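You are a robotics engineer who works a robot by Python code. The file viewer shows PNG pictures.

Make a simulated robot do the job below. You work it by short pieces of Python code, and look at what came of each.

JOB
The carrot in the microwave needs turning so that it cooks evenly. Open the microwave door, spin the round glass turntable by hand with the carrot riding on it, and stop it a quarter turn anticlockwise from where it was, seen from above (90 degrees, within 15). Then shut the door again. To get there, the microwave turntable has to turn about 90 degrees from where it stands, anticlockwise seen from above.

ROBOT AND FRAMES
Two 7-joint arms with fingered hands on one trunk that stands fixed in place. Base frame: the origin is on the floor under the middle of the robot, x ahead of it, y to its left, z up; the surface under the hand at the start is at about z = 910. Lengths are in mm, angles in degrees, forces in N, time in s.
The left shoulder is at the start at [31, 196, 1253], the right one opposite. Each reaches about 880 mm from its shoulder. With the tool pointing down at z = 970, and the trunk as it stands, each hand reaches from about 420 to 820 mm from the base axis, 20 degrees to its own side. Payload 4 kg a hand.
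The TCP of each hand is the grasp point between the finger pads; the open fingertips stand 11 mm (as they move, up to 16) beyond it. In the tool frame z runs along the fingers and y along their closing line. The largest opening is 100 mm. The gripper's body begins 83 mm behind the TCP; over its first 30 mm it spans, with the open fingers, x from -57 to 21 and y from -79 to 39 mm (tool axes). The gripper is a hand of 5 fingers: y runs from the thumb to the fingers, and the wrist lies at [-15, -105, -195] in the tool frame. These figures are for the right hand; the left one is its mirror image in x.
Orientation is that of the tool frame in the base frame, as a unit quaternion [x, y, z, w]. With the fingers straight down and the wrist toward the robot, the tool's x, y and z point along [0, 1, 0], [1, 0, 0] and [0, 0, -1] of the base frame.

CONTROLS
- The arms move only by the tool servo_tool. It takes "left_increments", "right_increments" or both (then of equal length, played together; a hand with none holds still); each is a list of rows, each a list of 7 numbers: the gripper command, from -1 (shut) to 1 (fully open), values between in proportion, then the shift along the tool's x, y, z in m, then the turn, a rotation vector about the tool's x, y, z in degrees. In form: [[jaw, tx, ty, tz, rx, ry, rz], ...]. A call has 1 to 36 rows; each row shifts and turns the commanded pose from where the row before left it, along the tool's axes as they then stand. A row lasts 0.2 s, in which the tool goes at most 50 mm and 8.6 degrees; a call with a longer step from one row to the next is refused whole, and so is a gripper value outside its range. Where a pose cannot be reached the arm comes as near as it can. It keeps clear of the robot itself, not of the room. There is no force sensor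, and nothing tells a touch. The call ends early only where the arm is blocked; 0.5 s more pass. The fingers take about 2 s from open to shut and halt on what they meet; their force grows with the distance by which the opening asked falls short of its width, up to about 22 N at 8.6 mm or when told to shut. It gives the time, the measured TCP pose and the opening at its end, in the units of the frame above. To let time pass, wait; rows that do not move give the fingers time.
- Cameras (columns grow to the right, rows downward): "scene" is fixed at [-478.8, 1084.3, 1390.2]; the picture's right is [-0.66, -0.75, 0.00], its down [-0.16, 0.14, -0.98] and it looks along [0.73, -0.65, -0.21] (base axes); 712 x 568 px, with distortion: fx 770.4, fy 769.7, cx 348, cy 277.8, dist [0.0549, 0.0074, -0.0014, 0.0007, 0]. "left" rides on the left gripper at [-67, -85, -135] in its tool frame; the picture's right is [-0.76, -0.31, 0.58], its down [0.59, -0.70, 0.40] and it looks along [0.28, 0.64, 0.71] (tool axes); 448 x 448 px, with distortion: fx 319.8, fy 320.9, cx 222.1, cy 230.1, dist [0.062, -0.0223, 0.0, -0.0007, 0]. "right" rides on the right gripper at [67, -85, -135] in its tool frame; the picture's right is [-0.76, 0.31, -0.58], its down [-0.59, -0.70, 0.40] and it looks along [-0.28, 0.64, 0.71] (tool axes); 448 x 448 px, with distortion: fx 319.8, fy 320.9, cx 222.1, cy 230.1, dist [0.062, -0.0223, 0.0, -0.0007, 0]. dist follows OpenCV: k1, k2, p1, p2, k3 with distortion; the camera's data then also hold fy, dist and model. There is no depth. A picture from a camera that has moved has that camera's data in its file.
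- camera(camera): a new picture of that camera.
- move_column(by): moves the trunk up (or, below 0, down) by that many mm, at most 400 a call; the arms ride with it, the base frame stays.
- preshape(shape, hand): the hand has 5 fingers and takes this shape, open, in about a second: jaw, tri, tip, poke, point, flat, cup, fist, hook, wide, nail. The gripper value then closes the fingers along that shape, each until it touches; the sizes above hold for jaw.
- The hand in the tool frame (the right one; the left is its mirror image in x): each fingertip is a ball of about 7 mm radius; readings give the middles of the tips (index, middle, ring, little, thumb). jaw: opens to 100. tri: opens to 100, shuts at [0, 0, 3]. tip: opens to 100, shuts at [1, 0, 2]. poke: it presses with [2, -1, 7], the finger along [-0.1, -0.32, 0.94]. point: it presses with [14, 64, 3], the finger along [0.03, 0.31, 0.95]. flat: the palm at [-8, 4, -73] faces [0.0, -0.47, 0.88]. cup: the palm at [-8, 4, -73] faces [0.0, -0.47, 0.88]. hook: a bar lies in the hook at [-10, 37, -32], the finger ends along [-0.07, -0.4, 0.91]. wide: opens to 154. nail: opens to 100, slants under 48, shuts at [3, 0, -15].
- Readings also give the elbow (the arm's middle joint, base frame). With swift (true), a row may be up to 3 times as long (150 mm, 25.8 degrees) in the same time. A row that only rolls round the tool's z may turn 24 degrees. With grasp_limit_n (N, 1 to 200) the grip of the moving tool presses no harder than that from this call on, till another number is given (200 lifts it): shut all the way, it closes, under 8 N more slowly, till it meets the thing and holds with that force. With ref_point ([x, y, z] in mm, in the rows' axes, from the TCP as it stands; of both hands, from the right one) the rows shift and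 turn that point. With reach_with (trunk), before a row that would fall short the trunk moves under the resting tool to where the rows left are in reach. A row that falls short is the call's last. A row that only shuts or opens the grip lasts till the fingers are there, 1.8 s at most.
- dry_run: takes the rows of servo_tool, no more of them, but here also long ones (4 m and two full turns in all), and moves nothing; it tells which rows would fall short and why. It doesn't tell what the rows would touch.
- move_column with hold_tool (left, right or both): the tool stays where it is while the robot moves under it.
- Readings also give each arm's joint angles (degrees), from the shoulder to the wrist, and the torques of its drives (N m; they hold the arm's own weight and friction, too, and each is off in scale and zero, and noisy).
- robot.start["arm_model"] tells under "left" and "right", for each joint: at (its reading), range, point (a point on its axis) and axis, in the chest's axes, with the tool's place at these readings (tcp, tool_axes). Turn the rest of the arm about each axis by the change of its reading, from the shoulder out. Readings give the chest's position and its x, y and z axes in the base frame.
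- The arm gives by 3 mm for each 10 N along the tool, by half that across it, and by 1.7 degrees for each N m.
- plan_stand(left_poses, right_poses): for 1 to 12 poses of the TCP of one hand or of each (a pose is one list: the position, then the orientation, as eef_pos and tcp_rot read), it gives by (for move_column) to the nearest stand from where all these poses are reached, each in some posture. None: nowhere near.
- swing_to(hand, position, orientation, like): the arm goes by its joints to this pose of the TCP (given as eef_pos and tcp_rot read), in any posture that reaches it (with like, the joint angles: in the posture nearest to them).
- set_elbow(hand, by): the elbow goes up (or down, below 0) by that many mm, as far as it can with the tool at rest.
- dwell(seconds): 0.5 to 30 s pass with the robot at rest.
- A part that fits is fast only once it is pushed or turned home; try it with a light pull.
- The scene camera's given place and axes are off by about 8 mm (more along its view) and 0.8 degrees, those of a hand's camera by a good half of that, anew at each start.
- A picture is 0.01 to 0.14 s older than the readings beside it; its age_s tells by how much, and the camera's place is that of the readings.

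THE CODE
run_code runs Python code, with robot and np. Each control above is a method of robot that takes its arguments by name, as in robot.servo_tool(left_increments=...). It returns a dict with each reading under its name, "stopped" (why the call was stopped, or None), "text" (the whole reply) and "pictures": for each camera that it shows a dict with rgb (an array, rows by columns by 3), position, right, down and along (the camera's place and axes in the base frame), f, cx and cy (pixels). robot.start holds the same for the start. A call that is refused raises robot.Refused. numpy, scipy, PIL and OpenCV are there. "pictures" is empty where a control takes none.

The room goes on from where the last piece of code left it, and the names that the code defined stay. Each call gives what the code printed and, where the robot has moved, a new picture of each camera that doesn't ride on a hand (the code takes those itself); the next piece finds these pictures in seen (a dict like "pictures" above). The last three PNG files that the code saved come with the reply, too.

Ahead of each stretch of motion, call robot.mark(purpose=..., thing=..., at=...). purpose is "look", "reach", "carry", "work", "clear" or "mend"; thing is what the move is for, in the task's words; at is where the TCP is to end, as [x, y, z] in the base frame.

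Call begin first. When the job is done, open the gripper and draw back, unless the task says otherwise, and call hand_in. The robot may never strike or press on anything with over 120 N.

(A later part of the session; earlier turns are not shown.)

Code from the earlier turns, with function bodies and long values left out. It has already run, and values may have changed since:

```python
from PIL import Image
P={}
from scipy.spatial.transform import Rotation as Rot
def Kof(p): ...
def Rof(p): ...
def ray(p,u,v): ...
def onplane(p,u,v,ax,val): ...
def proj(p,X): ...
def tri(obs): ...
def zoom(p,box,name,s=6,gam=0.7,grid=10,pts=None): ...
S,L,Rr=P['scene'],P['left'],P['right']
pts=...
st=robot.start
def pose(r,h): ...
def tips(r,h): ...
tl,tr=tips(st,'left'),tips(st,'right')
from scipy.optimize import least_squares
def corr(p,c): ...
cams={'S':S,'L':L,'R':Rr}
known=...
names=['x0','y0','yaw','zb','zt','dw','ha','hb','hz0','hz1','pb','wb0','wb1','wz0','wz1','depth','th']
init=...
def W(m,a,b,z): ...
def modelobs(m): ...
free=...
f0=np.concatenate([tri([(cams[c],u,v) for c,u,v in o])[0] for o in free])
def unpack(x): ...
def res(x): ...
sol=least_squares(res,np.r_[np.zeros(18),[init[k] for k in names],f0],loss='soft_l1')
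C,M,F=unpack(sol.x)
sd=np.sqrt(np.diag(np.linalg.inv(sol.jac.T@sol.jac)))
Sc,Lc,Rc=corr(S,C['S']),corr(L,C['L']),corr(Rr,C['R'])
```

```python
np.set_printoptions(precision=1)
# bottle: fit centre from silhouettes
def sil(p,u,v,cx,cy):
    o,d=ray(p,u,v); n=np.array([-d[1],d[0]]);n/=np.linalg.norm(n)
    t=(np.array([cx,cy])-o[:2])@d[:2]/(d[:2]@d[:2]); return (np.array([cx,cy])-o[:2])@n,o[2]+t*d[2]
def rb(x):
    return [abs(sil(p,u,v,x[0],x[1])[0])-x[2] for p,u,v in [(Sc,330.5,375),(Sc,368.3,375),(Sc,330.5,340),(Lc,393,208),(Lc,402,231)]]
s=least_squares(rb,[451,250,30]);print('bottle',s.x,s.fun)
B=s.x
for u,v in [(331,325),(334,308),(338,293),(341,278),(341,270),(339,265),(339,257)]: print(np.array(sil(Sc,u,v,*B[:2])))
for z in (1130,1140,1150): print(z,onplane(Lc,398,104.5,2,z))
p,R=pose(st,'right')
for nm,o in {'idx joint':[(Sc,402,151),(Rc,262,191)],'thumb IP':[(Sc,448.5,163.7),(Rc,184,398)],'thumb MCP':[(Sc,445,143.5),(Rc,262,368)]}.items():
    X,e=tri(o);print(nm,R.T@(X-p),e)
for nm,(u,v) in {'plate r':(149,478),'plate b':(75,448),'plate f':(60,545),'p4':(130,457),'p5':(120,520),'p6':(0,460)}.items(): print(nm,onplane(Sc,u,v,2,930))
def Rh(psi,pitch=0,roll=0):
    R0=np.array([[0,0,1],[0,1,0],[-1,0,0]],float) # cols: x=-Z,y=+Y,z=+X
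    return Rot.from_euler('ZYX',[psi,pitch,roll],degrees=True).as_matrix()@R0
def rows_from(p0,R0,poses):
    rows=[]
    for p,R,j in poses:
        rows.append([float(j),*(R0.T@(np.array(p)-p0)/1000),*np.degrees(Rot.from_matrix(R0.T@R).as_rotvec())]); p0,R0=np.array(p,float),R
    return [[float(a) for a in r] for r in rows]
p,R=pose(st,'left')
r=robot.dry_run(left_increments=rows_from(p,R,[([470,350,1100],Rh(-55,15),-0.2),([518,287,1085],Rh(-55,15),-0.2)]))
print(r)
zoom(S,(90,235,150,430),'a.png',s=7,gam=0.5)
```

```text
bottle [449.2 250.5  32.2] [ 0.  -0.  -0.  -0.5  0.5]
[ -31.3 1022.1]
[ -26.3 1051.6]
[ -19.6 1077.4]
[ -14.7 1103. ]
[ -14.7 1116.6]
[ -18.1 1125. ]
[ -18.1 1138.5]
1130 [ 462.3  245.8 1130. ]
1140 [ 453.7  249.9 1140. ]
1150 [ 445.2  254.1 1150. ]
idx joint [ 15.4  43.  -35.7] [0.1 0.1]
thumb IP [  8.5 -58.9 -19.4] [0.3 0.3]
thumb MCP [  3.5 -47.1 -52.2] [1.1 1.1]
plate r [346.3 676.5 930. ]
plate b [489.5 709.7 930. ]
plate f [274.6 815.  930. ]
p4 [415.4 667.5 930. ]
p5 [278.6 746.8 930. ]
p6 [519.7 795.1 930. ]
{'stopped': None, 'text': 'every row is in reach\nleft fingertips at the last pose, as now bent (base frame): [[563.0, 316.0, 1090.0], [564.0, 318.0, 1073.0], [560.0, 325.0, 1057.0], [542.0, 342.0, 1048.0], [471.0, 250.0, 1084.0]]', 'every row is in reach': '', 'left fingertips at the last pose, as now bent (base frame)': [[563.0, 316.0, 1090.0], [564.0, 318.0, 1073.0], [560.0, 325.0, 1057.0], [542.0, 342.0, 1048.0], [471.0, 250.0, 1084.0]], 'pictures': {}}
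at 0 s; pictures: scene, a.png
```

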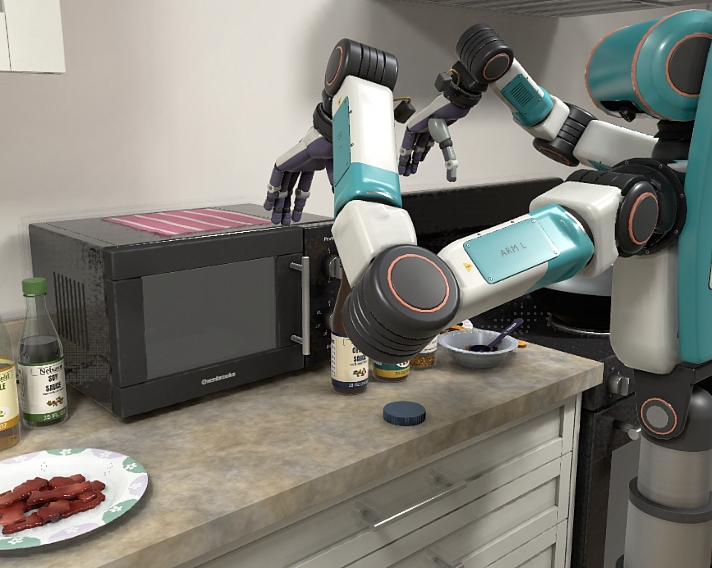

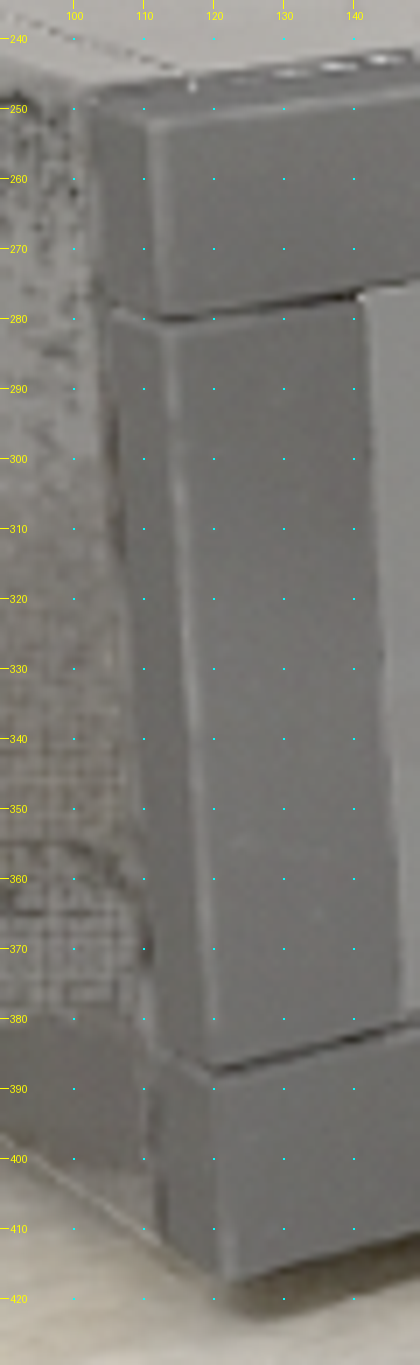

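```python
AM=st['arm_model']
def chest(r): return np.array(r['chest position'],float),np.array(r['chest axes'],float).T
def fk(h,q,ch):
    m=AM[h]; R=np.eye(3);t=np.zeros(3);pts=[]
    for i in range(7):
        a=np.array(m['axis'][i]);a=a/np.linalg.norm(a);c=np.array(m['point'][i])
        pts.append(R@c+t)
        Ri=Rot.from_rotvec(a*np.radians(q[i]-m['at'][i])).as_matrix()
        t=t+R@(c-Ri@c);R=R@Ri
    cp,cR=ch
    return cp+cR@(R@np.array(m['tcp'])+t),cR@R@np.array(m['tool_axes']).T,cp+np.array(pts)@cR.T
ch0=chest(st)
print(fk('left',st['left_joint angles'],ch0))
def ik(h,p,R,q0,ch,elb=None,w=0.02):
    rg=np.array(AM[h]['range'])
    def f(q):
        pp,RR,pts=fk(h,q,ch)
        r=list(pp-p)+list(np.degrees(Rot.from_matrix(RR.T@R).as_rotvec())*4)+list((q-q0)*w)
        if elb is not None: r.append((pts[3][2]-elb)*0.3)
        return r
    s=least_squares(f,np.clip(q0,rg[:,0]+.1,rg[:,1]-.1),bounds=(rg[:,0],rg[:,1]))
    return s.x,np.linalg.norm(s.fun[:6]),fk(h,s.x,ch)[2]
from scipy.spatial.transform import Slerp
def interp(p0,R0,p1,R1,n):
    sl=Slerp([0,1],Rot.from_matrix([R0,R1]))
    return [(np.array(p0)+(np.array(p1)-p0)*t,sl(t).as_matrix()) for t in np.linspace(0,1,n+1)[1:]]
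HB=np.array([512.6,295.2]); HG=np.array([570.,612.])
def bar(th,HG=HG): 
    c,s=np.cos(np.radians(-th)),np.sin(np.radians(-th)); return HG+np.array([[c,-s],[s,c]])@(HB-HG)
for pitch in (15,30):
    print('pitch',pitch)
    q=np.array(st['left_joint angles']);p,R=pose(st,'left')
    Rg=Rh(-57,pitch); pg=np.r_[HB,1085]+9*Rg[:,2]
    path=interp(p,R,pg-60*Rg[:,2],Rg,8)+[(pg,Rg)]
    for th in range(10,91,10):
        Rg=Rh(-57+max(0,th-20)*17/70,pitch); path.append((np.r_[bar(th),1085]+9*Rg[:,2],Rg))
    for pp,RR in path:
        q,e,pts=ik('left',pp,RR,q,ch0); print(pp,q,round(e,1),'elb',pts[3],'wr',pts[5])
```

```text
(array([ 343. ,  405.9, 1225.1]), array([[ 0.,  1., -0.],
       [ 1., -0., -0.],
       [-0., -0., -1.]]), array([[  29.9,  125.1, 1252.8],
       [  29.9,  196.1, 1252.7],
       [  30.9,  295.6, 1226.3],
       [  54.1,  533.2, 1186.1],
       [ 121.7,  515.5, 1265.5],
       [ 238.1,  421. , 1420.1],
       [ 271.2,  421.1, 1376.2]]))
pitch 15
[ 362.8  398.2 1209.5] [  3.9  70.2  43.3 126.2  83.9 -99.7  31.4] 0.0 elb [  55.1  526.1 1157.2] wr [ 246.8  436.4 1394.8]
[ 380.3  389.4 1193.6] [  3.5  64.6  42.3 125.9  82.1 -95.3  35.6] 0.0 elb [  55.7  514.9 1124.7] wr [ 252.9  448.6 1365.4]
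[ 397.9  380.6 1177.7] [  3.   58.5  41.2 125.6  79.9 -90.7  39.4] 0.0 elb [  55.5  499.2 1091. ] wr [ 258.6  457.7 1332.4]
[ 415.5  371.8 1161.8] [  2.5  52.   40.  125.3  77.3 -85.9  42.7] 0.0 elb [  54.9  478.6 1057.1] wr [ 264.2  463.  1296.2]
[ 433.1  362.9 1145.9] [  2.1  45.2  38.7 124.9  74.7 -80.7  45.5] 0.0 elb [  54.   452.8 1024.3] wr [ 270.1  464.2 1257.6]
[ 450.6  354.1 1130. ] [  1.9  38.   37.2 124.1  72.  -75.2  47.8] 0.0 elb [ 53.4 422.1 993.8] wr [ 276.6  460.9 1217.2]
[ 468.2  345.3 1114.1] [  1.9  30.7  35.6 122.9  69.5 -69.6  49.4] 0.0 elb [ 53.6 386.6 966.7] wr [ 284.1  452.9 1175.7]
[ 485.8  336.5 1098.2] [  2.1  23.3  34.  121.1  67.5 -63.6  50.4] 0.0 elb [ 55.1 347.4 944.3] wr [ 292.9  440.4 1134.1]
[ 517.3  287.9 1082.7] [  5.5  18.5  25.7 121.1  58.  -61.   52.3] 0.0 elb [ 76.4 317.5 933.7] wr [ 324.5  391.7 1118.6]
[ 463.2  302.7 1082.7] [ -2.6  18.1  33.3 127.6  64.5 -62.8  50.8] 0.0 elb [ 29.1 318.5 930.7] wr [ 270.4  406.5 1118.6]
[ 412.4  326.6 1082.7] [ -9.6  17.3  42.6 131.   73.4 -65.1  46.9] 0.0 elb [-13.4 317.9 933.5] wr [ 219.6  430.5 1118.6]
[ 366.9  359.3 1082.7] [-15.3  15.5  52.5 132.3  80.9 -67.1  43.4] 0.0 elb [-49.1 311.3 937.8] wr [ 169.9  454.8 1118.6]
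[ 327.7  399.3 1082.7] [-18.9  14.9  61.7 130.1  88.3 -69.7  39.2] 0.0 elb [-72.6 310.2 944.3] wr [ 126.8  486.5 1118.6]
[ 296.   445.7 1082.7] [-20.7  16.1  69.3 124.9  94.1 -72.4  35.3] 0.0 elb [-84.9 318.6 952. ] wr [  91.6  524.2 1118.6]
[ 272.8  496.9 1082.7] [-21.5  19.2  74.7 117.3  97.8 -74.7  31.6] 0.0 elb [-88.4 336.7 961.4] wr [  65.2  566.7 1118.6]
[ 258.8  551.5 1082.7] [-21.4  23.9  78.1 108.   99.7 -76.3  28.1] 0.0 elb [-84.5 362.4 973.6] wr [  48.5  612.4 1118.6]
[ 254.5  607.7 1082.7] [-20.6  29.8  79.7  97.1 100.2 -77.   24.3] 0.0 elb [-74.1 392.8 989.7] wr [  41.7  659.6 1118.6]
[ 259.9  663.8 1082.7] [-18.9  36.7  79.6  84.9  99.9 -76.7  20. ] 0.0 elb [ -56.9  425.3 1010.7] wr [  45.1  706.7 1118.6]
pitch 30
[ 363.1  397.7 1211. ] [  3.8  72.   42.5 126.6  83.6 -99.7  31.9] 0.0 elb [  55.   528.7 1166.7] wr [ 249.   429.6 1398.7]
[ 381.   388.3 1196.7] [  3.5  68.2  40.6 126.5  81.4 -95.4  36.9] 0.0 elb [  55.8  522.  1144.2] wr [ 257.4  435.8 1374.8]
[ 399.   379.  1182.3] [  3.2  64.   38.5 126.5  78.8 -91.1  41.6] 0.0 elb [  56.5  512.8 1119.8] wr [ 265.3  440.1 1348.6]
[ 416.9  369.6 1168. ] [  3.1  59.4  36.4 126.5  75.7 -86.7  46.1] 0.0 elb [  57.2  500.6 1094.1] wr [ 272.9  442.  1320.5]
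[ 434.8  360.3 1153.6] [  2.9  54.4  34.2 126.4  72.1 -82.3  50.4] 0.0 elb [  58.   485.1 1067.4] wr [ 280.3  441.4 1290.7]
[ 452.7  350.9 1139.2] [  2.9  49.1  32.  126.2  68.2 -77.9  54.3] 0.0 elb [  59.   465.8 1040.4] wr [ 287.9  438.1 1259.6]
[ 470.6  341.6 1124.9] [  3.   43.3  29.7 125.6  64.1 -73.4  58. ] 0.0 elb [  60.3  442.4 1013.9] wr [ 295.8  431.9 1227.6]
[ 488.5  332.2 1110.5] [  3.2  37.2  27.5 124.8  59.7 -68.8  61.2] 0.0 elb [ 62.3 414.8 988.5] wr [ 304.3  422.8 1194.9]
[ 516.8  288.7 1080.5] [  6.5  32.3  18.  123.9  50.1 -66.   63. ] 0.0 elb [ 80.7 387.2 970.7] wr [ 332.6  379.2 1164.9]
[ 462.7  303.4 1080.5] [ -3.2  31.3  27.9 131.1  55.8 -67.4  60.7] 0.0 elb [ 30.4 386.7 965.8] wr [ 278.5  394.  1164.9]
[ 412.   327.4 1080.5] [-11.8  29.1  39.5 135.   64.4 -68.9  55.3] 0.0 elb [-16.8 379.6 965. ] wr [ 227.7  417.9 1164.9]
[ 366.4  360.  1080.5] [-18.4  25.5  51.  136.7  71.6 -70.7  50.4] 0.0 elb [-56.9 365.2 965.5] wr [ 178.5  442.7 1164.9]
[ 327.2  400.1 1080.5] [-22.6  23.   61.3 134.8  79.2 -72.9  44.5] 0.0 elb [-84.2 354.7 969. ] wr [ 136.   474.7 1164.9]
[ 295.5  446.4 1080.5] [-24.7  22.6  69.4 129.7  85.3 -75.2  39. ] 0.0 elb [-98.5 354.1 974.9] wr [ 101.3  512.8 1164.9]
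[ 272.2  497.6 1080.5] [-25.6  24.4  75.1 122.2  89.1 -77.2  34. ] 0.0 elb [-102.6  364.7  983.2] wr [  75.4  555.7 1164.9]
[ 258.2  552.1 1080.5] [-25.7  28.2  78.5 112.9  90.9 -78.4  29.6] 0.0 elb [-98.9 384.4 994.6] wr [  59.1  601.9 1164.9]
[ 253.8  608.3 1080.5] [-25.   33.4  80.  102.1  91.3 -78.6  25.3] 0.0 elb [ -88.2  410.1 1009.9] wr [  52.7  649.5 1164.9]
[ 259.2  664.4 1080.5] [-23.5  39.8  79.7  90.2  91.  -77.7  21. ] 0.0 elb [ -70.7  438.7 1029.9] wr [  56.5  697.1 1165. ]
at 0 s; pictures: none, as the robot has not moved
```

```python
from scipy.interpolate import PchipInterpolator, CubicSpline
from scipy.spatial.transform import RotationSpline
last=st
cmd={'left':pose(st,'left')+(1.0,),'right':pose(st,'right')+(1.0,)}
def plan(way,h='left',v=35.,w=7.,ease=True,start=None):
    """smooth path through waypoints (p,R,jaw); v mm/row, w deg/row at most"""
    way=[start or cmd[h]]+list(way)
    Ps=np.array([a[0] for a in way],float);Rs=Rot.from_matrix([a[1] for a in way]);J=np.array([a[2] for a in way],float)
    d=[max(np.linalg.norm(Ps[i+1]-Ps[i])/v,np.degrees((Rs[i].inv()*Rs[i+1]).magnitude())/w,1e-3) for i in range(len(way)-1)]
    s=np.r_[0,np.cumsum(d)]
    fp=PchipInterpolator(s,Ps) if len(way)>2 else (lambda t: Ps[0]+np.outer(t/s[-1],Ps[1]-Ps[0]))
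    fr=Slerp(s,Rs)
    n=int(np.ceil(s[-1]+(1.4 if ease else 0)))
    sp=np.ones(n)
    if ease and n>=4: sp[0]=sp[-1]=0.45;sp[1]=sp[-2]=0.85
    t=np.clip(np.cumsum(sp)/sp.sum()*s[-1],0,s[-1])
    return list(zip(fp(t),fr(t).as_matrix(),np.interp(t,s,J)))
def show(r,h='left'):
    print('t',r['time_s'],'stopped',r['stopped'],'pos',r[h+'_eef_pos'],'w',r[h+'_width'],'elb',r[h+'_elbow'],'\n q',r[h+'_joint angles'],'\n tq',r[h+'_joint torques'],'\n tips',r[h+'_fingertips'],'chest',r['chest position'])
    p,R=pose(r,h);print(' err',p-cmd[h][0],np.degrees(Rot.from_matrix(R@cmd[h][1].T).as_rotvec()))
def go(poses,h='left',dry=False,**kw):
    global last
    rows=rows_from(cmd[h][0],cmd[h][1],poses)
    if dry: print(len(rows),robot.dry_run(**{h+'_increments':rows})['text']);return
    r=robot.servo_tool(**{h+'_increments':rows},**kw); last=r
    cmd[h]=(np.array(poses[-1][0],float),poses[-1][1],poses[-1][2]); show(r,h)
    if r['stopped']: print(r['text'])
    return r
def snap(c,name=None,s=2):
    p=robot.camera(camera=c)['pictures'][c]
    q=corr(p,C[{'scene':'S','left':'L','right':'R'}[c]]); q['raw']=p; q['state']=last
    if name:
        im=Image.fromarray(((p['rgb']/255.)**0.75*255).astype(np.uint8)); im.resize((im.width*s,im.height*s),Image.LANCZOS).save(name)
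    return q
def jw(wd): return wd/50.-1
Rg=Rh(-57,20); pg=np.r_[HB,1086]+9*Rg[:,2]
pre=pg-55*Rg[:,2]
path=plan([(pre,Rg,jw(34))])
go(path,dry=True)
robot.mark(purpose='reach',thing='microwave door handle',at=[float(a) for a in pg])
r=go(path)
L1=snap('left','a.png')
print(proj(L1,[np.r_[HB,1135],np.r_[HB,966]]))
```

```text
13 every row is in reach
left fingertips at the last pose, as now bent (base frame): [[535.0, 359.0, 1107.0], [536.0, 361.0, 1090.0], [531.0, 370.0, 1075.0], [514.0, 388.0, 1068.0], [441.0, 297.0, 1100.0]]
t 3.2 stopped None pos [489.3, 330.9, 1101.9] w 33.1 elb [56.9, 370.2, 955.0] 
 q [1.9, 27.9, 31.3, 123.0, 63.9, -64.6, 55.2] 
 tq [6.34, 10.0, 3.14, 5.36, 0.23, 0.85, -0.15] 
 tips [[-6.3, 22.1, 4.3], [10.8, 22.4, 4.0], [27.4, 25.7, 0.2], [43.2, 25.6, -12.4], [-0.2, -24.7, 2.9]] chest [10.4, 0.1, 1253.2]
 err [ 0.2 -0.6  0.2] [-0.2  0.3 -0. ]
[[324.7 262.5]
 [184.  394.9]]
at 3 s; pictures: scene, a.png
```

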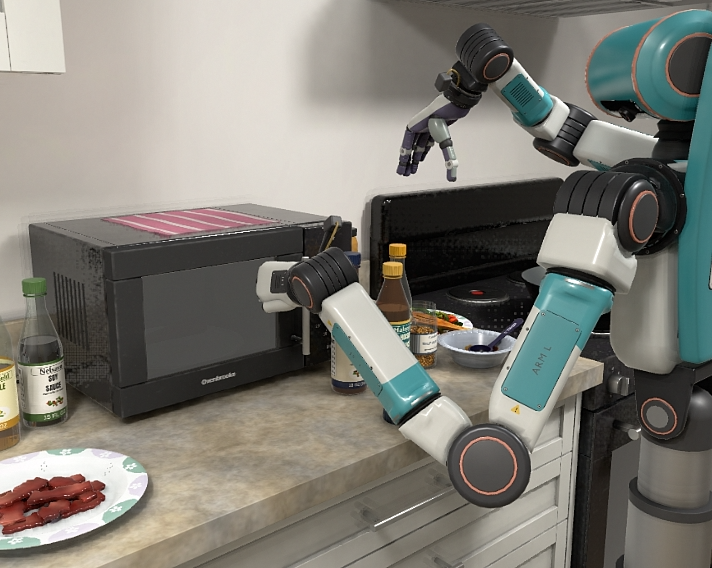

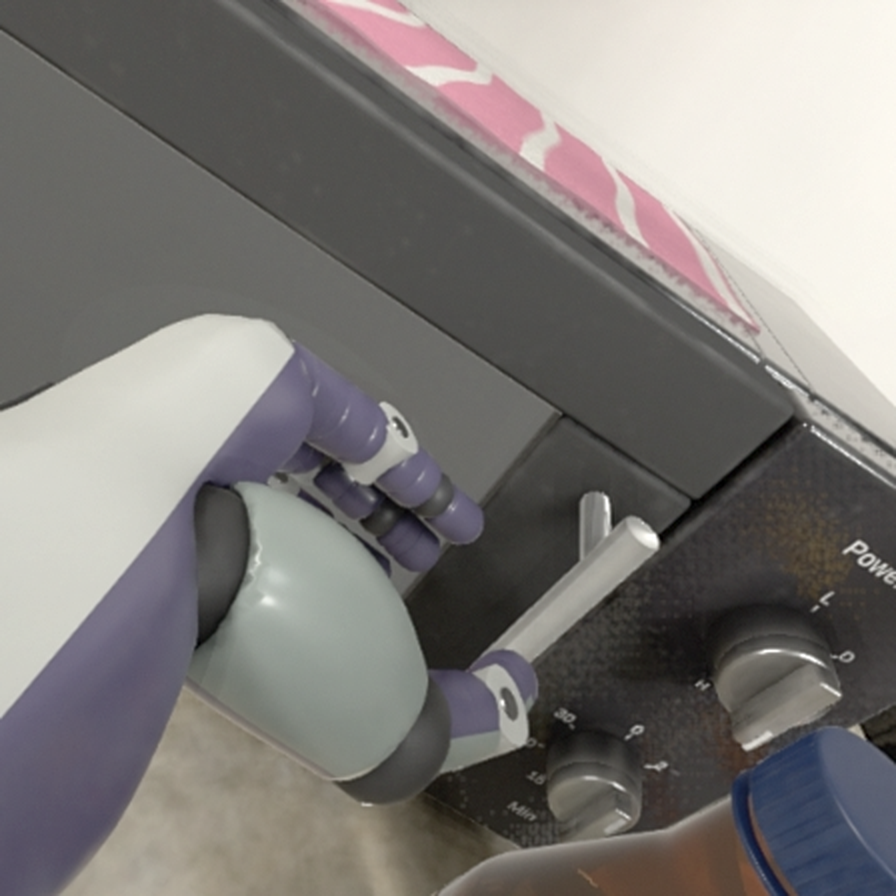

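```python
zoom(L1,(200,160,448,400),'a.png',s=5)
S1=snap('scene')
cams['L1']=L1['raw']
def res(x):
    C,m,F=unpack(x[:-6]); cc={k:corr(cams[k],C[k[0]]) for k in cams}; r=[]
    cc['L1']=corr(cc['L1'],x[-6:]); r+=list(x[-6:]/[1,1,1,.25,.25,.25])
    r+=list(C['S']/[6,6,10,.6,.6,.6])+list(C['L']/[3,3,4,.4,.4,.4])+list(C['R']/[3,3,4,.4,.4,.4])
    for c,X,uv in known: r+=list((proj(cc[c],X)[0]-uv)/(0.8 if c=='S' else 2.5))
    ex=[(W(m,m['ha'],m['hb'],m['hz1']),[('L1',321,266.5)]),(W(m,3,m['wb0'],m['wz1']),[('L1',281,206.5)]),(W(m,0,0,m['wz1']),[('L1',345,249)]),(F[2],[('L1',379.5,165)]),(F[1],[('L1',425,274)]),(W(m,0,-3,m['zt']),[('L1',403.5,212.5)])]
    for X,o in modelobs(m)+list(zip(F,free))+ex:
        for c,u,v in o: r+=list((proj(cc[c],X)[0]-[u,v])/1.0)
    return np.array(r)
sol2=least_squares(res,np.r_[sol.x,np.zeros(6)],loss='soft_l1')
C2,M2,F2=unpack(sol2.x[:-6]);print(C2,sol2.x[-6:]);print({k:round(float(v),1) for k,v in M2.items()});print(res(sol2.x)[-12:])
print('handle',W(M2,M2['ha'],M2['hb'],M2['hz1']),'door left',W(M2,0,M2['dw'],0))
```

```text
{'S': array([ 1. , -1.3,  4.7, -0.8,  0.3, -0.2]), 'L': array([-6.3, -1.8, -3.9,  0. ,  0.5, -0.2]), 'R': array([ 0.4, -0.2, -3.9, -0.2,  0.2,  0. ])} [ 0.3 -0.8  0.1  0.   0.  -0.2]
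{'x0': 551.7, 'y0': 269.4, 'yaw': -0.3, 'zb': 925.7, 'zt': 1176.0, 'dw': 343.3, 'ha': -38.9, 'hb': 25.4, 'hz0': 965.2, 'hz1': 1133.6, 'pb': -111.8, 'wb0': 54.3, 'wb1': 299.6, 'wz0': 970.6, 'wz1': 1133.0, 'depth': 323.8, 'th': 27.8}
[ 0.3 -0.3  0.1  0.   1.2  3.8 -0.3  0.3  0.2 -0.3 -1.2 -3.2]
handle [ 513.   295.1 1133.6] door left [553.8 612.8   0. ]
at 3 s; pictures: a.png
```

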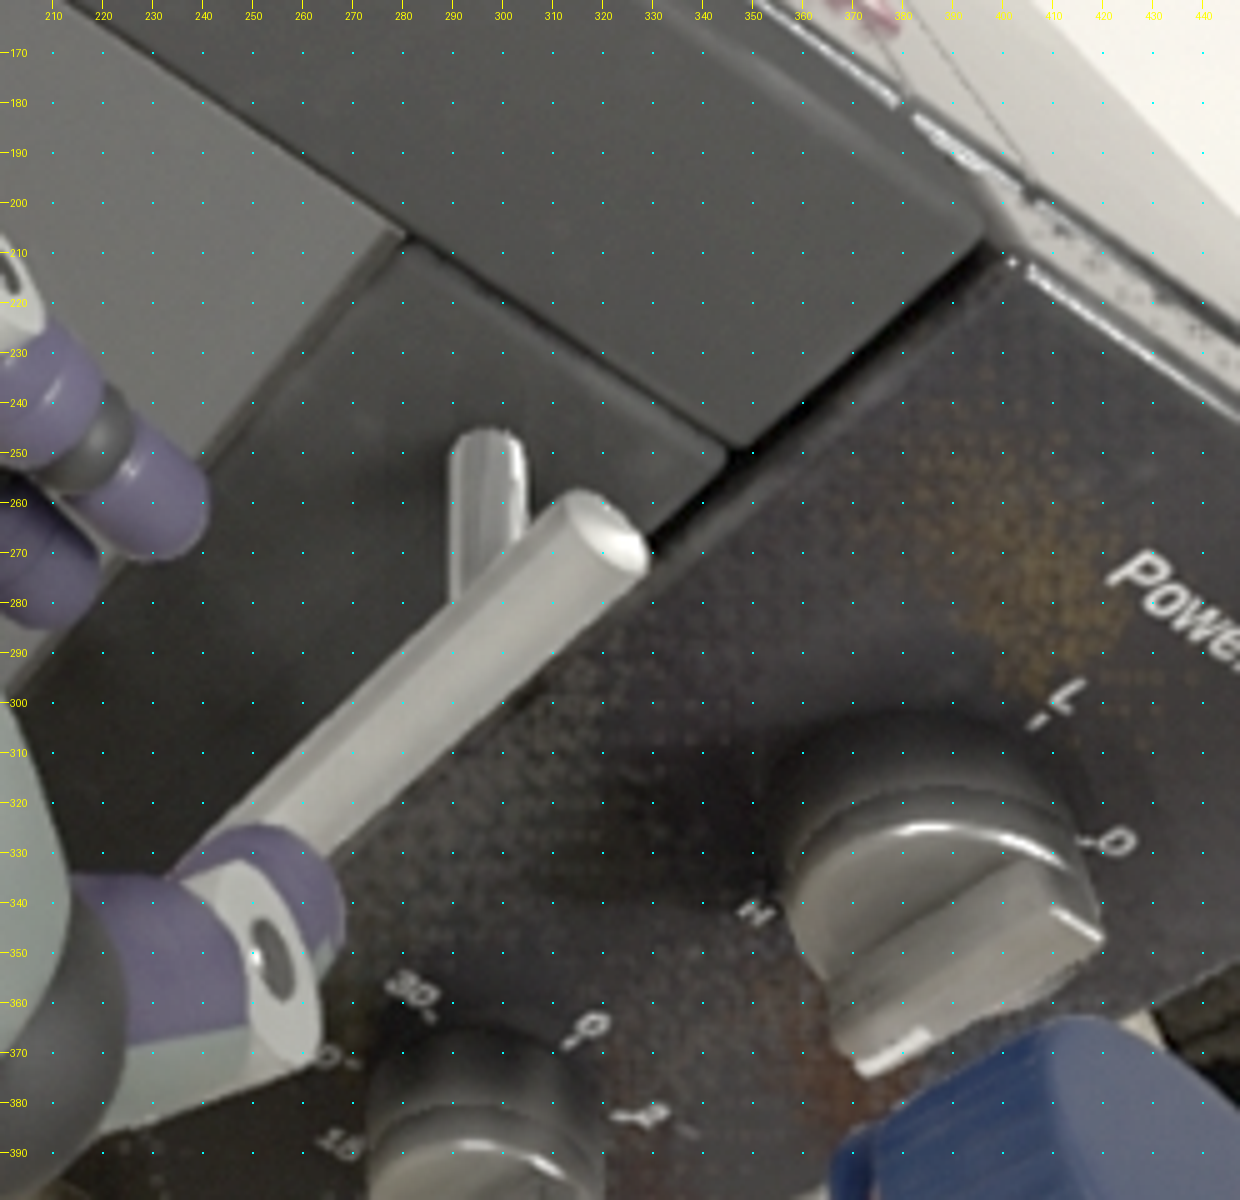

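```python
C=C2;M=M2;HB=np.array([513.,295.1])
pg=np.r_[HB,1086]+13*Rg[:,2]
robot.mark(purpose='reach',thing='microwave door handle',at=[float(a) for a in pg])
path=plan([(pg,Rg,jw(33))],v=22)+[(pg,Rg,-1)]
r=go(path)
L2=snap('left','a.png')
```

```text
t 6.8 stopped None pos [520.0, 283.1, 1079.4] w 0.1 elb [78.0, 344.8, 941.6] 
 q [5.2, 23.6, 22.0, 122.6, 54.2, -61.6, 57.6] 
 tq [7.73, 8.07, 2.84, 5.16, 0.19, 0.99, -0.22] 
 tips [[-6.0, 6.2, 1.7], [10.6, 3.3, 3.1], [28.2, 8.8, -0.1], [42.9, 6.2, -12.3], [-0.6, -3.6, 2.3]] chest [10.6, -0.0, 1253.2]
 err [ 0.3 -1.8 -2.2] [-0.2  0.3  0. ]
at 7 s; pictures: scene, a.png
```

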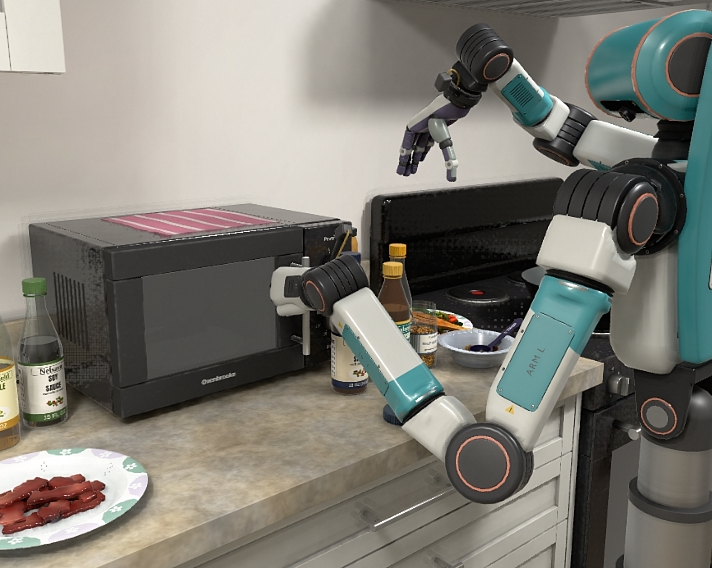

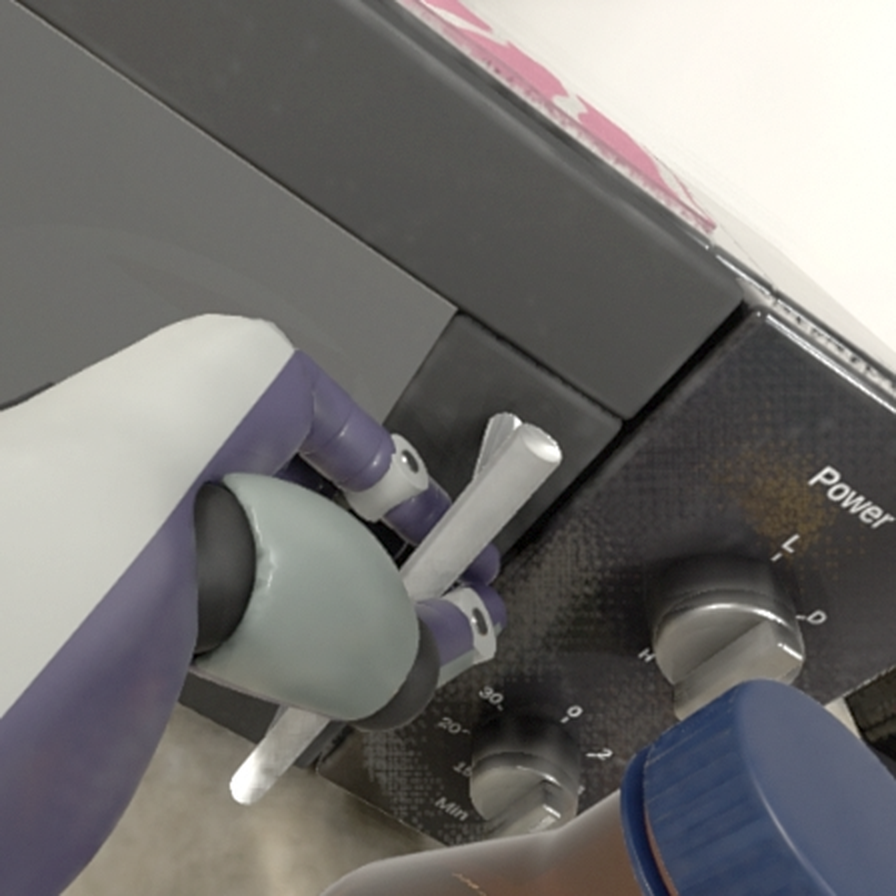

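```python
HG=np.array([572.,610.])
def psi_of(th): return -57+max(0,th-20)*17/68
def doorpose(th,HG_=None,j=-1,off=13):
    R=Rh(psi_of(th),20); return (np.r_[bar(th,HG if HG_ is None else HG_),1086]+off*R[:,2],R,j)
path=[doorpose(t) for t in [0.6,1.6,3,5,7.5,10.5,14,18,22,26,30,33,35]]
robot.mark(purpose='work',thing='microwave door (open it)',at=[float(a) for a in doorpose(88)[0]])
r=go(path)
L3=snap('left','a.png');S3=snap('scene','b.png')
```

```text
t 10.1 stopped None pos [346.0, 367.9, 1081.7] w 0.1 elb [-79.1, 333.0, 958.3] 
 q [-21.9, 19.0, 55.4, 134.6, 81.8, -65.3, 44.4] 
 tq [2.06, 9.35, 5.99, 0.23, -1.78, 3.43, 0.1] 
 tips [[-3.3, 2.2, 1.0], [8.2, -1.6, 2.4], [27.3, 5.9, -0.6], [42.4, 3.2, -13.6], [-1.5, -6.3, 2.1]] chest [10.3, -1.3, 1253.9]
 err [-4.4 -8.2  0.1] [ 0.1 -0.1 -0.4]
at 10 s; pictures: scene, a.png, b.png
```

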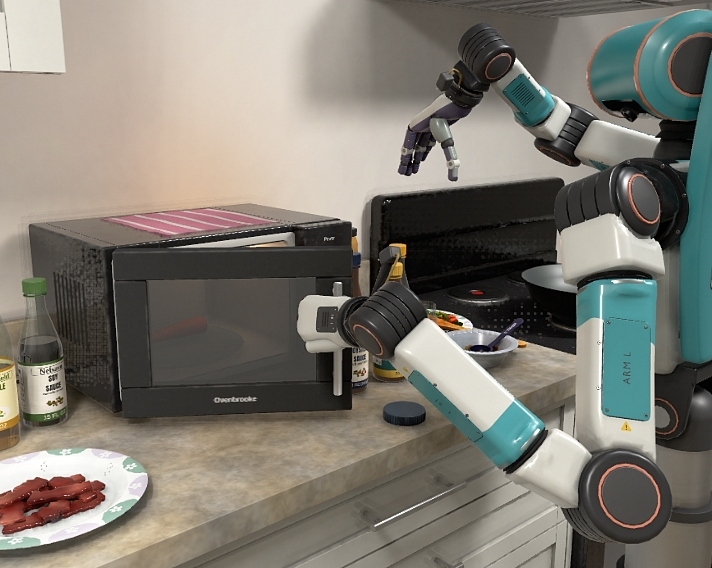

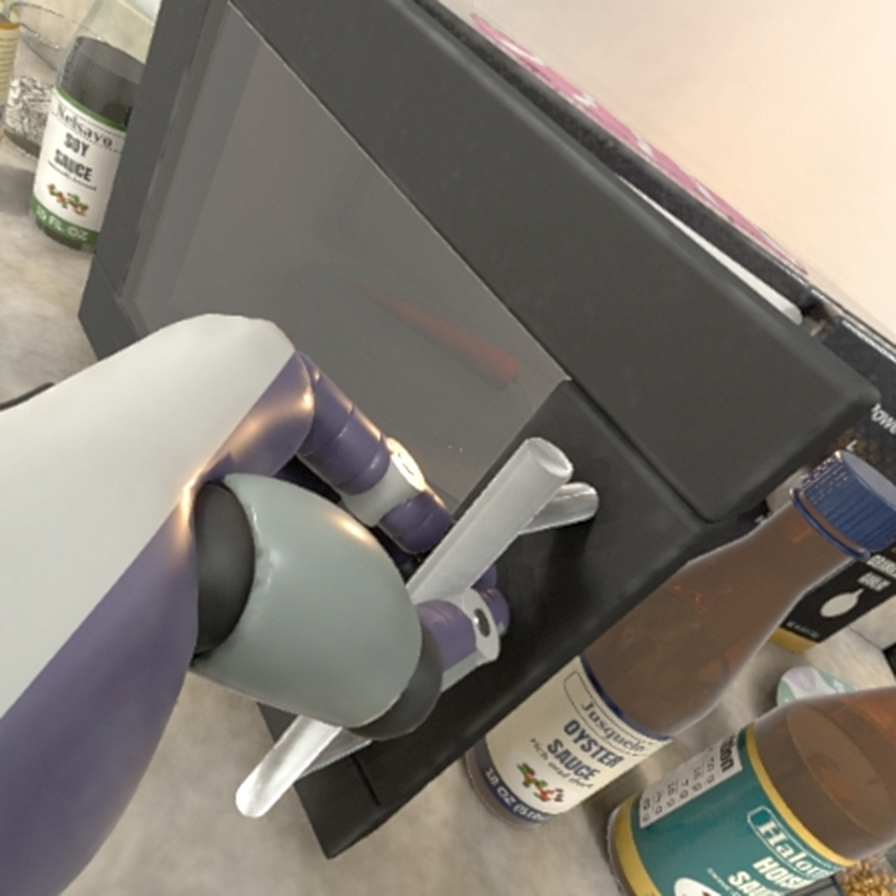

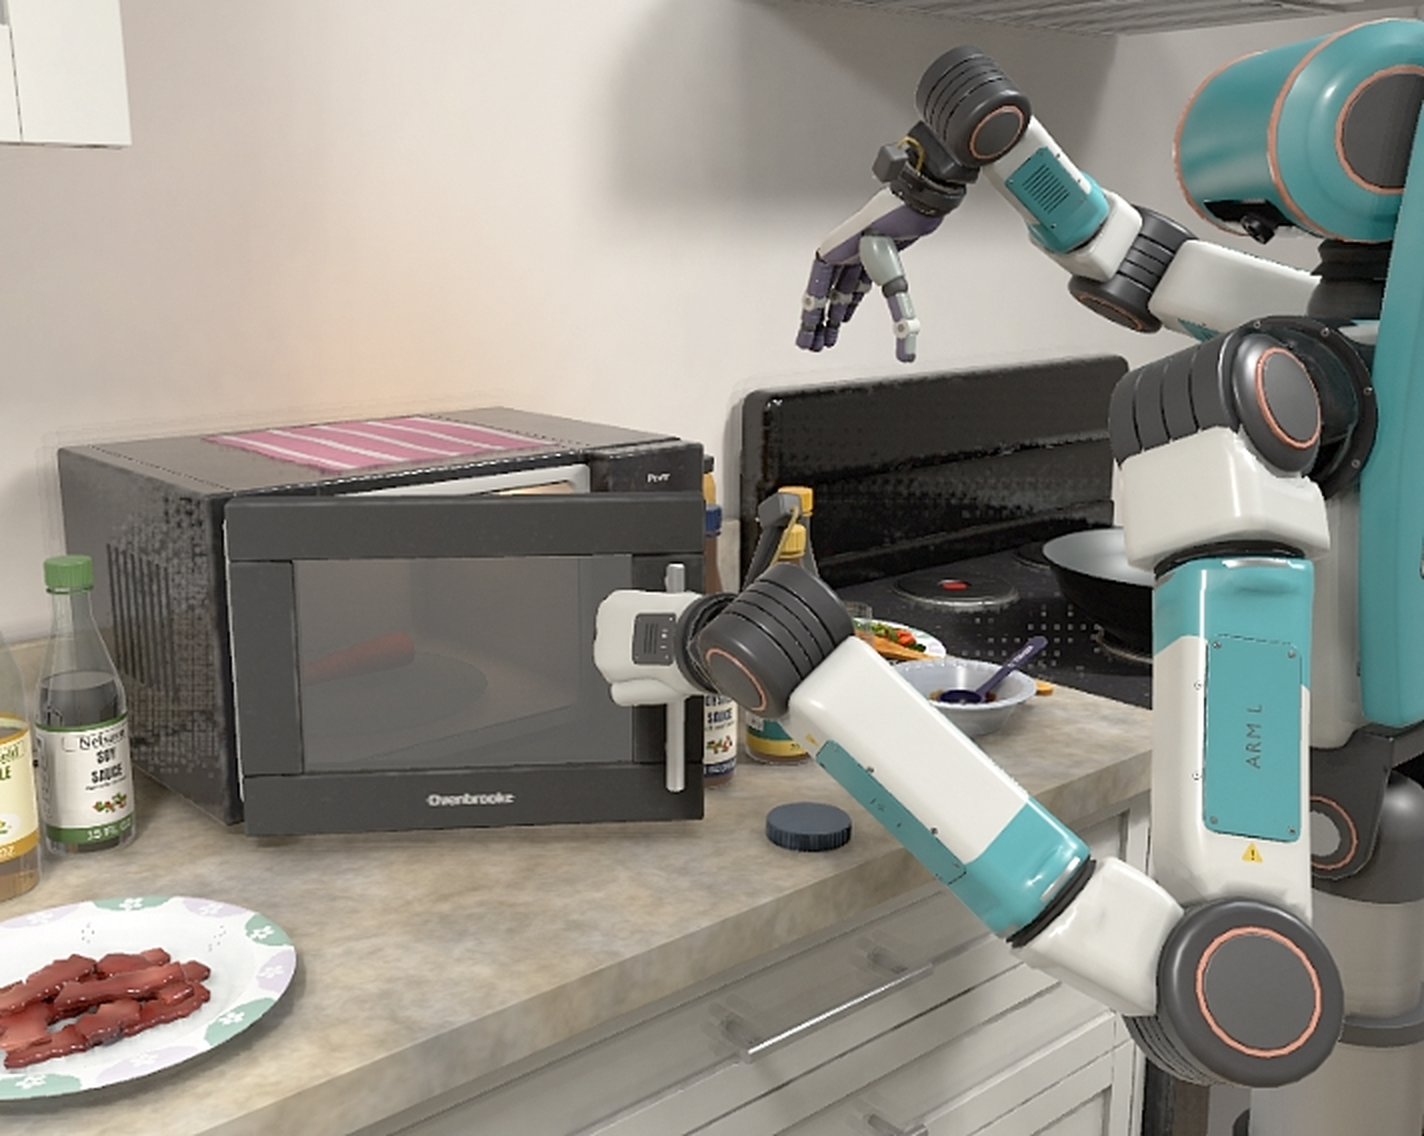

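```python
zoom(S3,(100,230,370,430),'a.png',s=5,gam=0.6)
Xh,e=tri([(S3,338,283),(L3,274.5,228.5)]);print(Xh,e)
def doorpt(a,b,z,th,H):
    X=W(M,a,b,z);c,s=np.cos(np.radians(-th)),np.sin(np.radians(-th)); X[:2]=H+np.array([[c,-s],[s,c]])@(X[:2]-H);return X
ob=[((M['ha'],M['hb'],M['hz1']),S3,338,283),((M['ha'],M['hb'],M['hz0']),S3,338,394),((M['ha'],M['hb'],M['hz1']),L3,274.5,228.5),((M['ha'],M['hb'],M['hz0']),L3,126.5,399),
((0,M['dw'],M['zt']),S3,112.5,251.5),((0,M['dw'],M['zb']),S3,123,417.5),((0,0,M['zb']),S3,351.7,409.5),((0,0,M['zb']),L3,165,429),((3,M['wb0'],M['wz1']),L3,285,189.5)]
s=least_squares(lambda x:np.concatenate([proj(c,doorpt(*l,x[2],x[:2]))[0]-[u,v] for l,c,u,v in ob]),[555,610,35],loss='soft_l1');print(s.x,s.fun)
for rr,LL,uv in [(L2['state'],L2,(270,221.5)),(L3['state'],L3,(274.5,228.5))]:
    p,R=pose(rr,'left');X=onplane(LL,*uv,2,M['hz1']);print(X,R.T@(np.r_[X[:2],1086]-p))
```

```text
[ 332.1  378.2 1135.2] [0.2 0.2]
[551.2 610.3  35.8] [-0.9  0.6 -1.1 -0.   1.3 -0.2  0.5  0.6 -0.2  0.7 -0.2 -1.2 -0.5 -1.3 -0.6  1.8 -0.6 -0.4]
[ 510.5  296.2 1133.6] [ -0.7  -0.9 -17.4]
[ 335.   377.5 1133.6] [  0.8  -3.2 -14.8]
at 10 s; pictures: a.png
```

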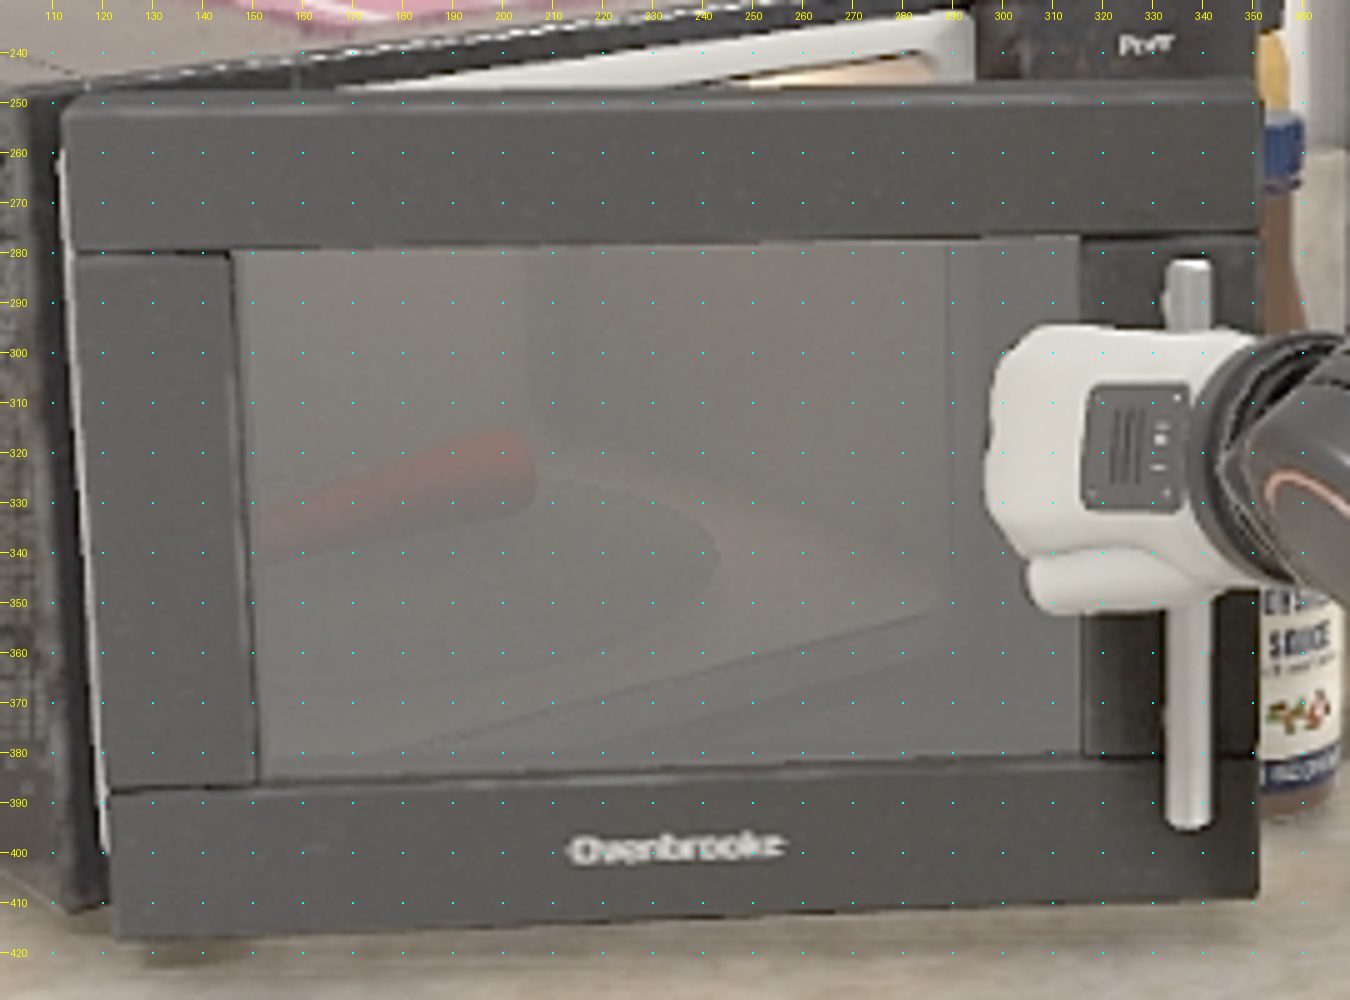

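```python
def avg(c,n=6):
    ps=[snap(c) for _ in range(n)]; q=dict(ps[0]); q['rgb']=np.mean([p['rgb'] for p in ps],0); return q
def stretch(p,box,lo=2,hi=98):
    q=dict(p);a=p['rgb'].astype(float);sub=a[box[1]:box[3],box[0]:box[2]]
    l,h=np.percentile(sub,lo),np.percentile(sub,hi); q['rgb']=np.clip((a-l)/(h-l)*255,0,255);return q
S3=avg('scene');L3=avg('left')
zoom(stretch(S3,(155,285,292,378),0.5,99.5),(140,270,310,390),'a.png',s=8,gam=1)
zoom(stretch(L3,(150,100,230,170),0.5,99.5),(60,20,300,260),'b.png',s=5,gam=1)
```

```text
at 10 s; pictures: a.png, b.png
```

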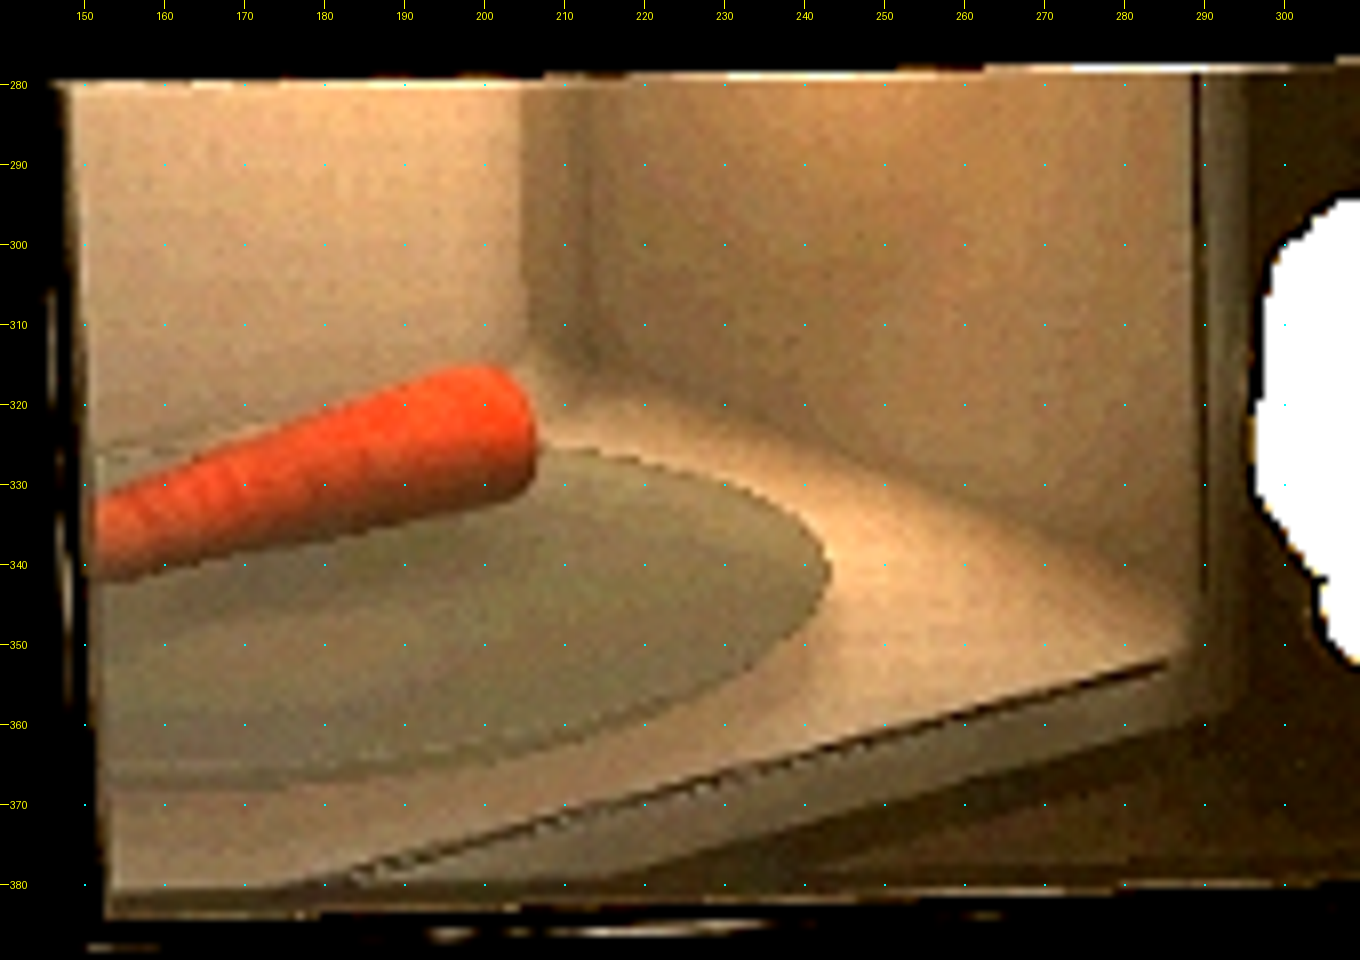

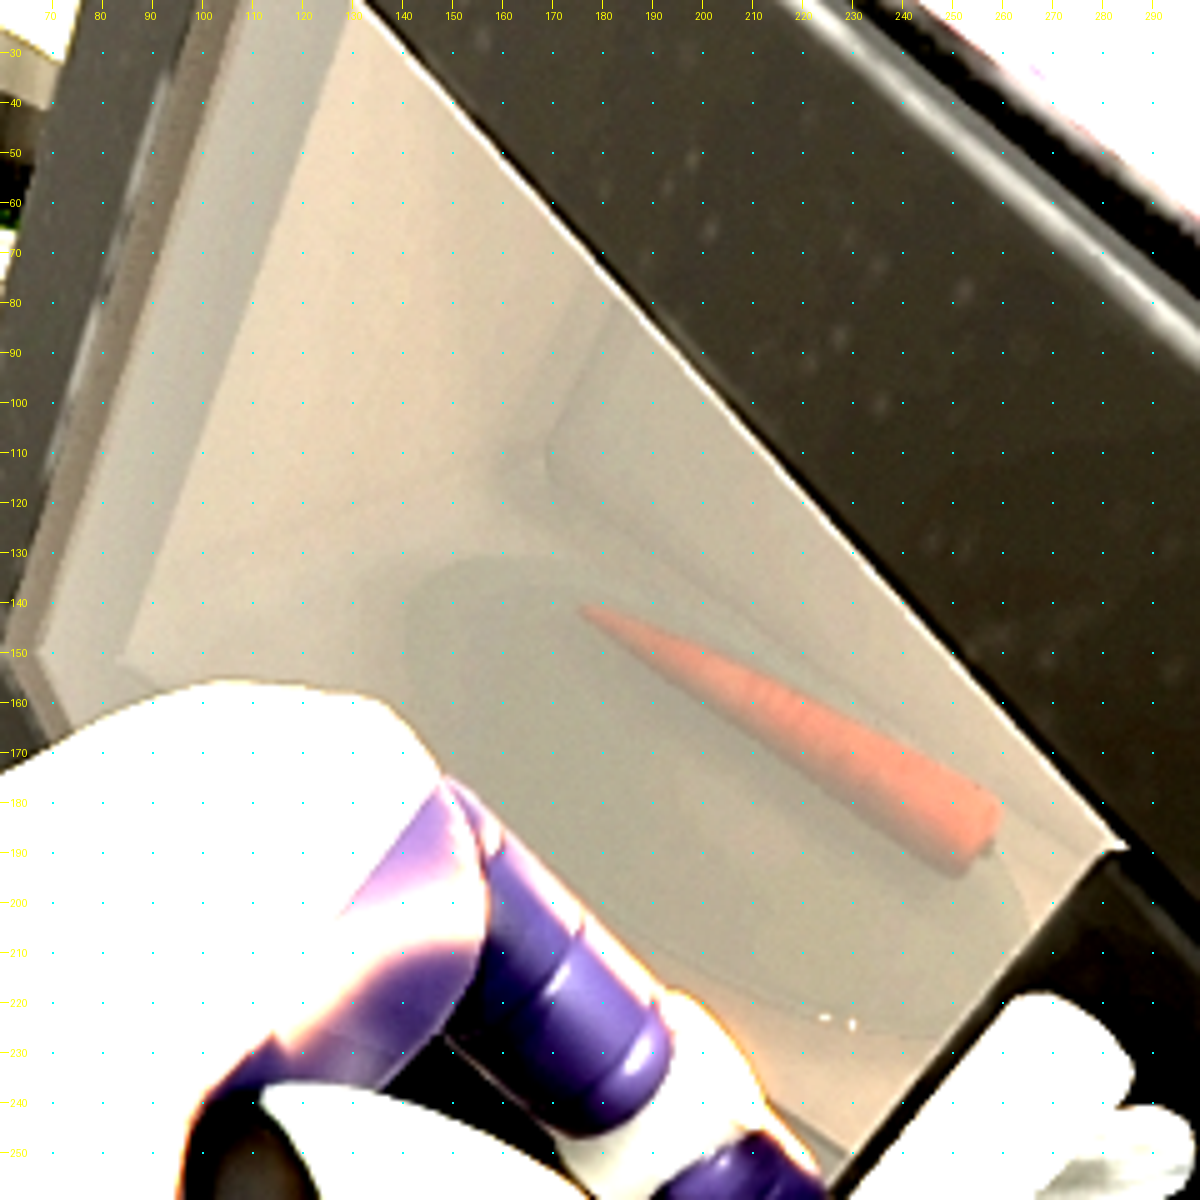

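```python
rimS=[(152,325),(210,325.5),(220,327.5),(230,331),(240,336.5),(243.3,341),(240,347),(230,353),(220,357.5),(210,360.5),(200,363),(180,365.7),(160,366.5)]
rimL=[(160,131),(150,133),(142,140),(140,150),(142,163),(147,174),(191,212),(200,216.5),(210,220.5),(220,223.5),(230,226),(240,227),(265,206),(262,196)]
def rr(x): return [np.linalg.norm(onplane(c,u,v,2,x[2])[:2]-x[:2])-x[3] for c,ps in((S3,rimS),(L3,rimL)) for u,v in ps]
s=least_squares(rr,[715,445,960,120],loss='soft_l1');print(s.x,s.fun);TT=s.x
print('thick end',tri([(S3,204,323),(L3,255.5,187)]))
print('tip',onplane(L3,175.5,141,2,TT[2]+3))
for nm,(c,u,v) in {'floor edge':(S3,240,364),'floor r':(S3,285,352.5),'right wall':(S3,289,300),'top':(S3,283,240.5),'top2':(S3,250,244.5),'L floor corner':(L3,83,152),'L wall':(L3,118,50),'Lfl':(L3,225,247)}.items(): print(nm,onplane(c,u,v,0,580))
```

```text
[725.6 432.2 960.1 124.6] [ 8.6 -0.2 -1.4 -3.2 -0.3  2.5  1.6 -1.1 -0.1 -0.1  1.1 -0.1 -2.2  1.2 -1.4 -3.4 -3.3  1.   5.   5.   3.5  1.4 -1.  -2.2 -3.9 -0.2  4.2]
thick end (array([749.7, 351.7, 981.9]), array([4.1, 4.1]))
tip [767.  516.5 963.1]
floor edge [580.  384.5 948.9]
floor r [580.  288.4 948.4]
right wall [ 580.   277.9 1043.9]
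top [ 580.   289.2 1152.4]
top2 [ 580.   358.  1153.5]
L floor corner [580.  576.1 953.4]
L wall [ 580.   578.  1086.9]
Lfl [580.  353.2 954.6]
at 10 s; pictures: none, as the robot has not moved
```

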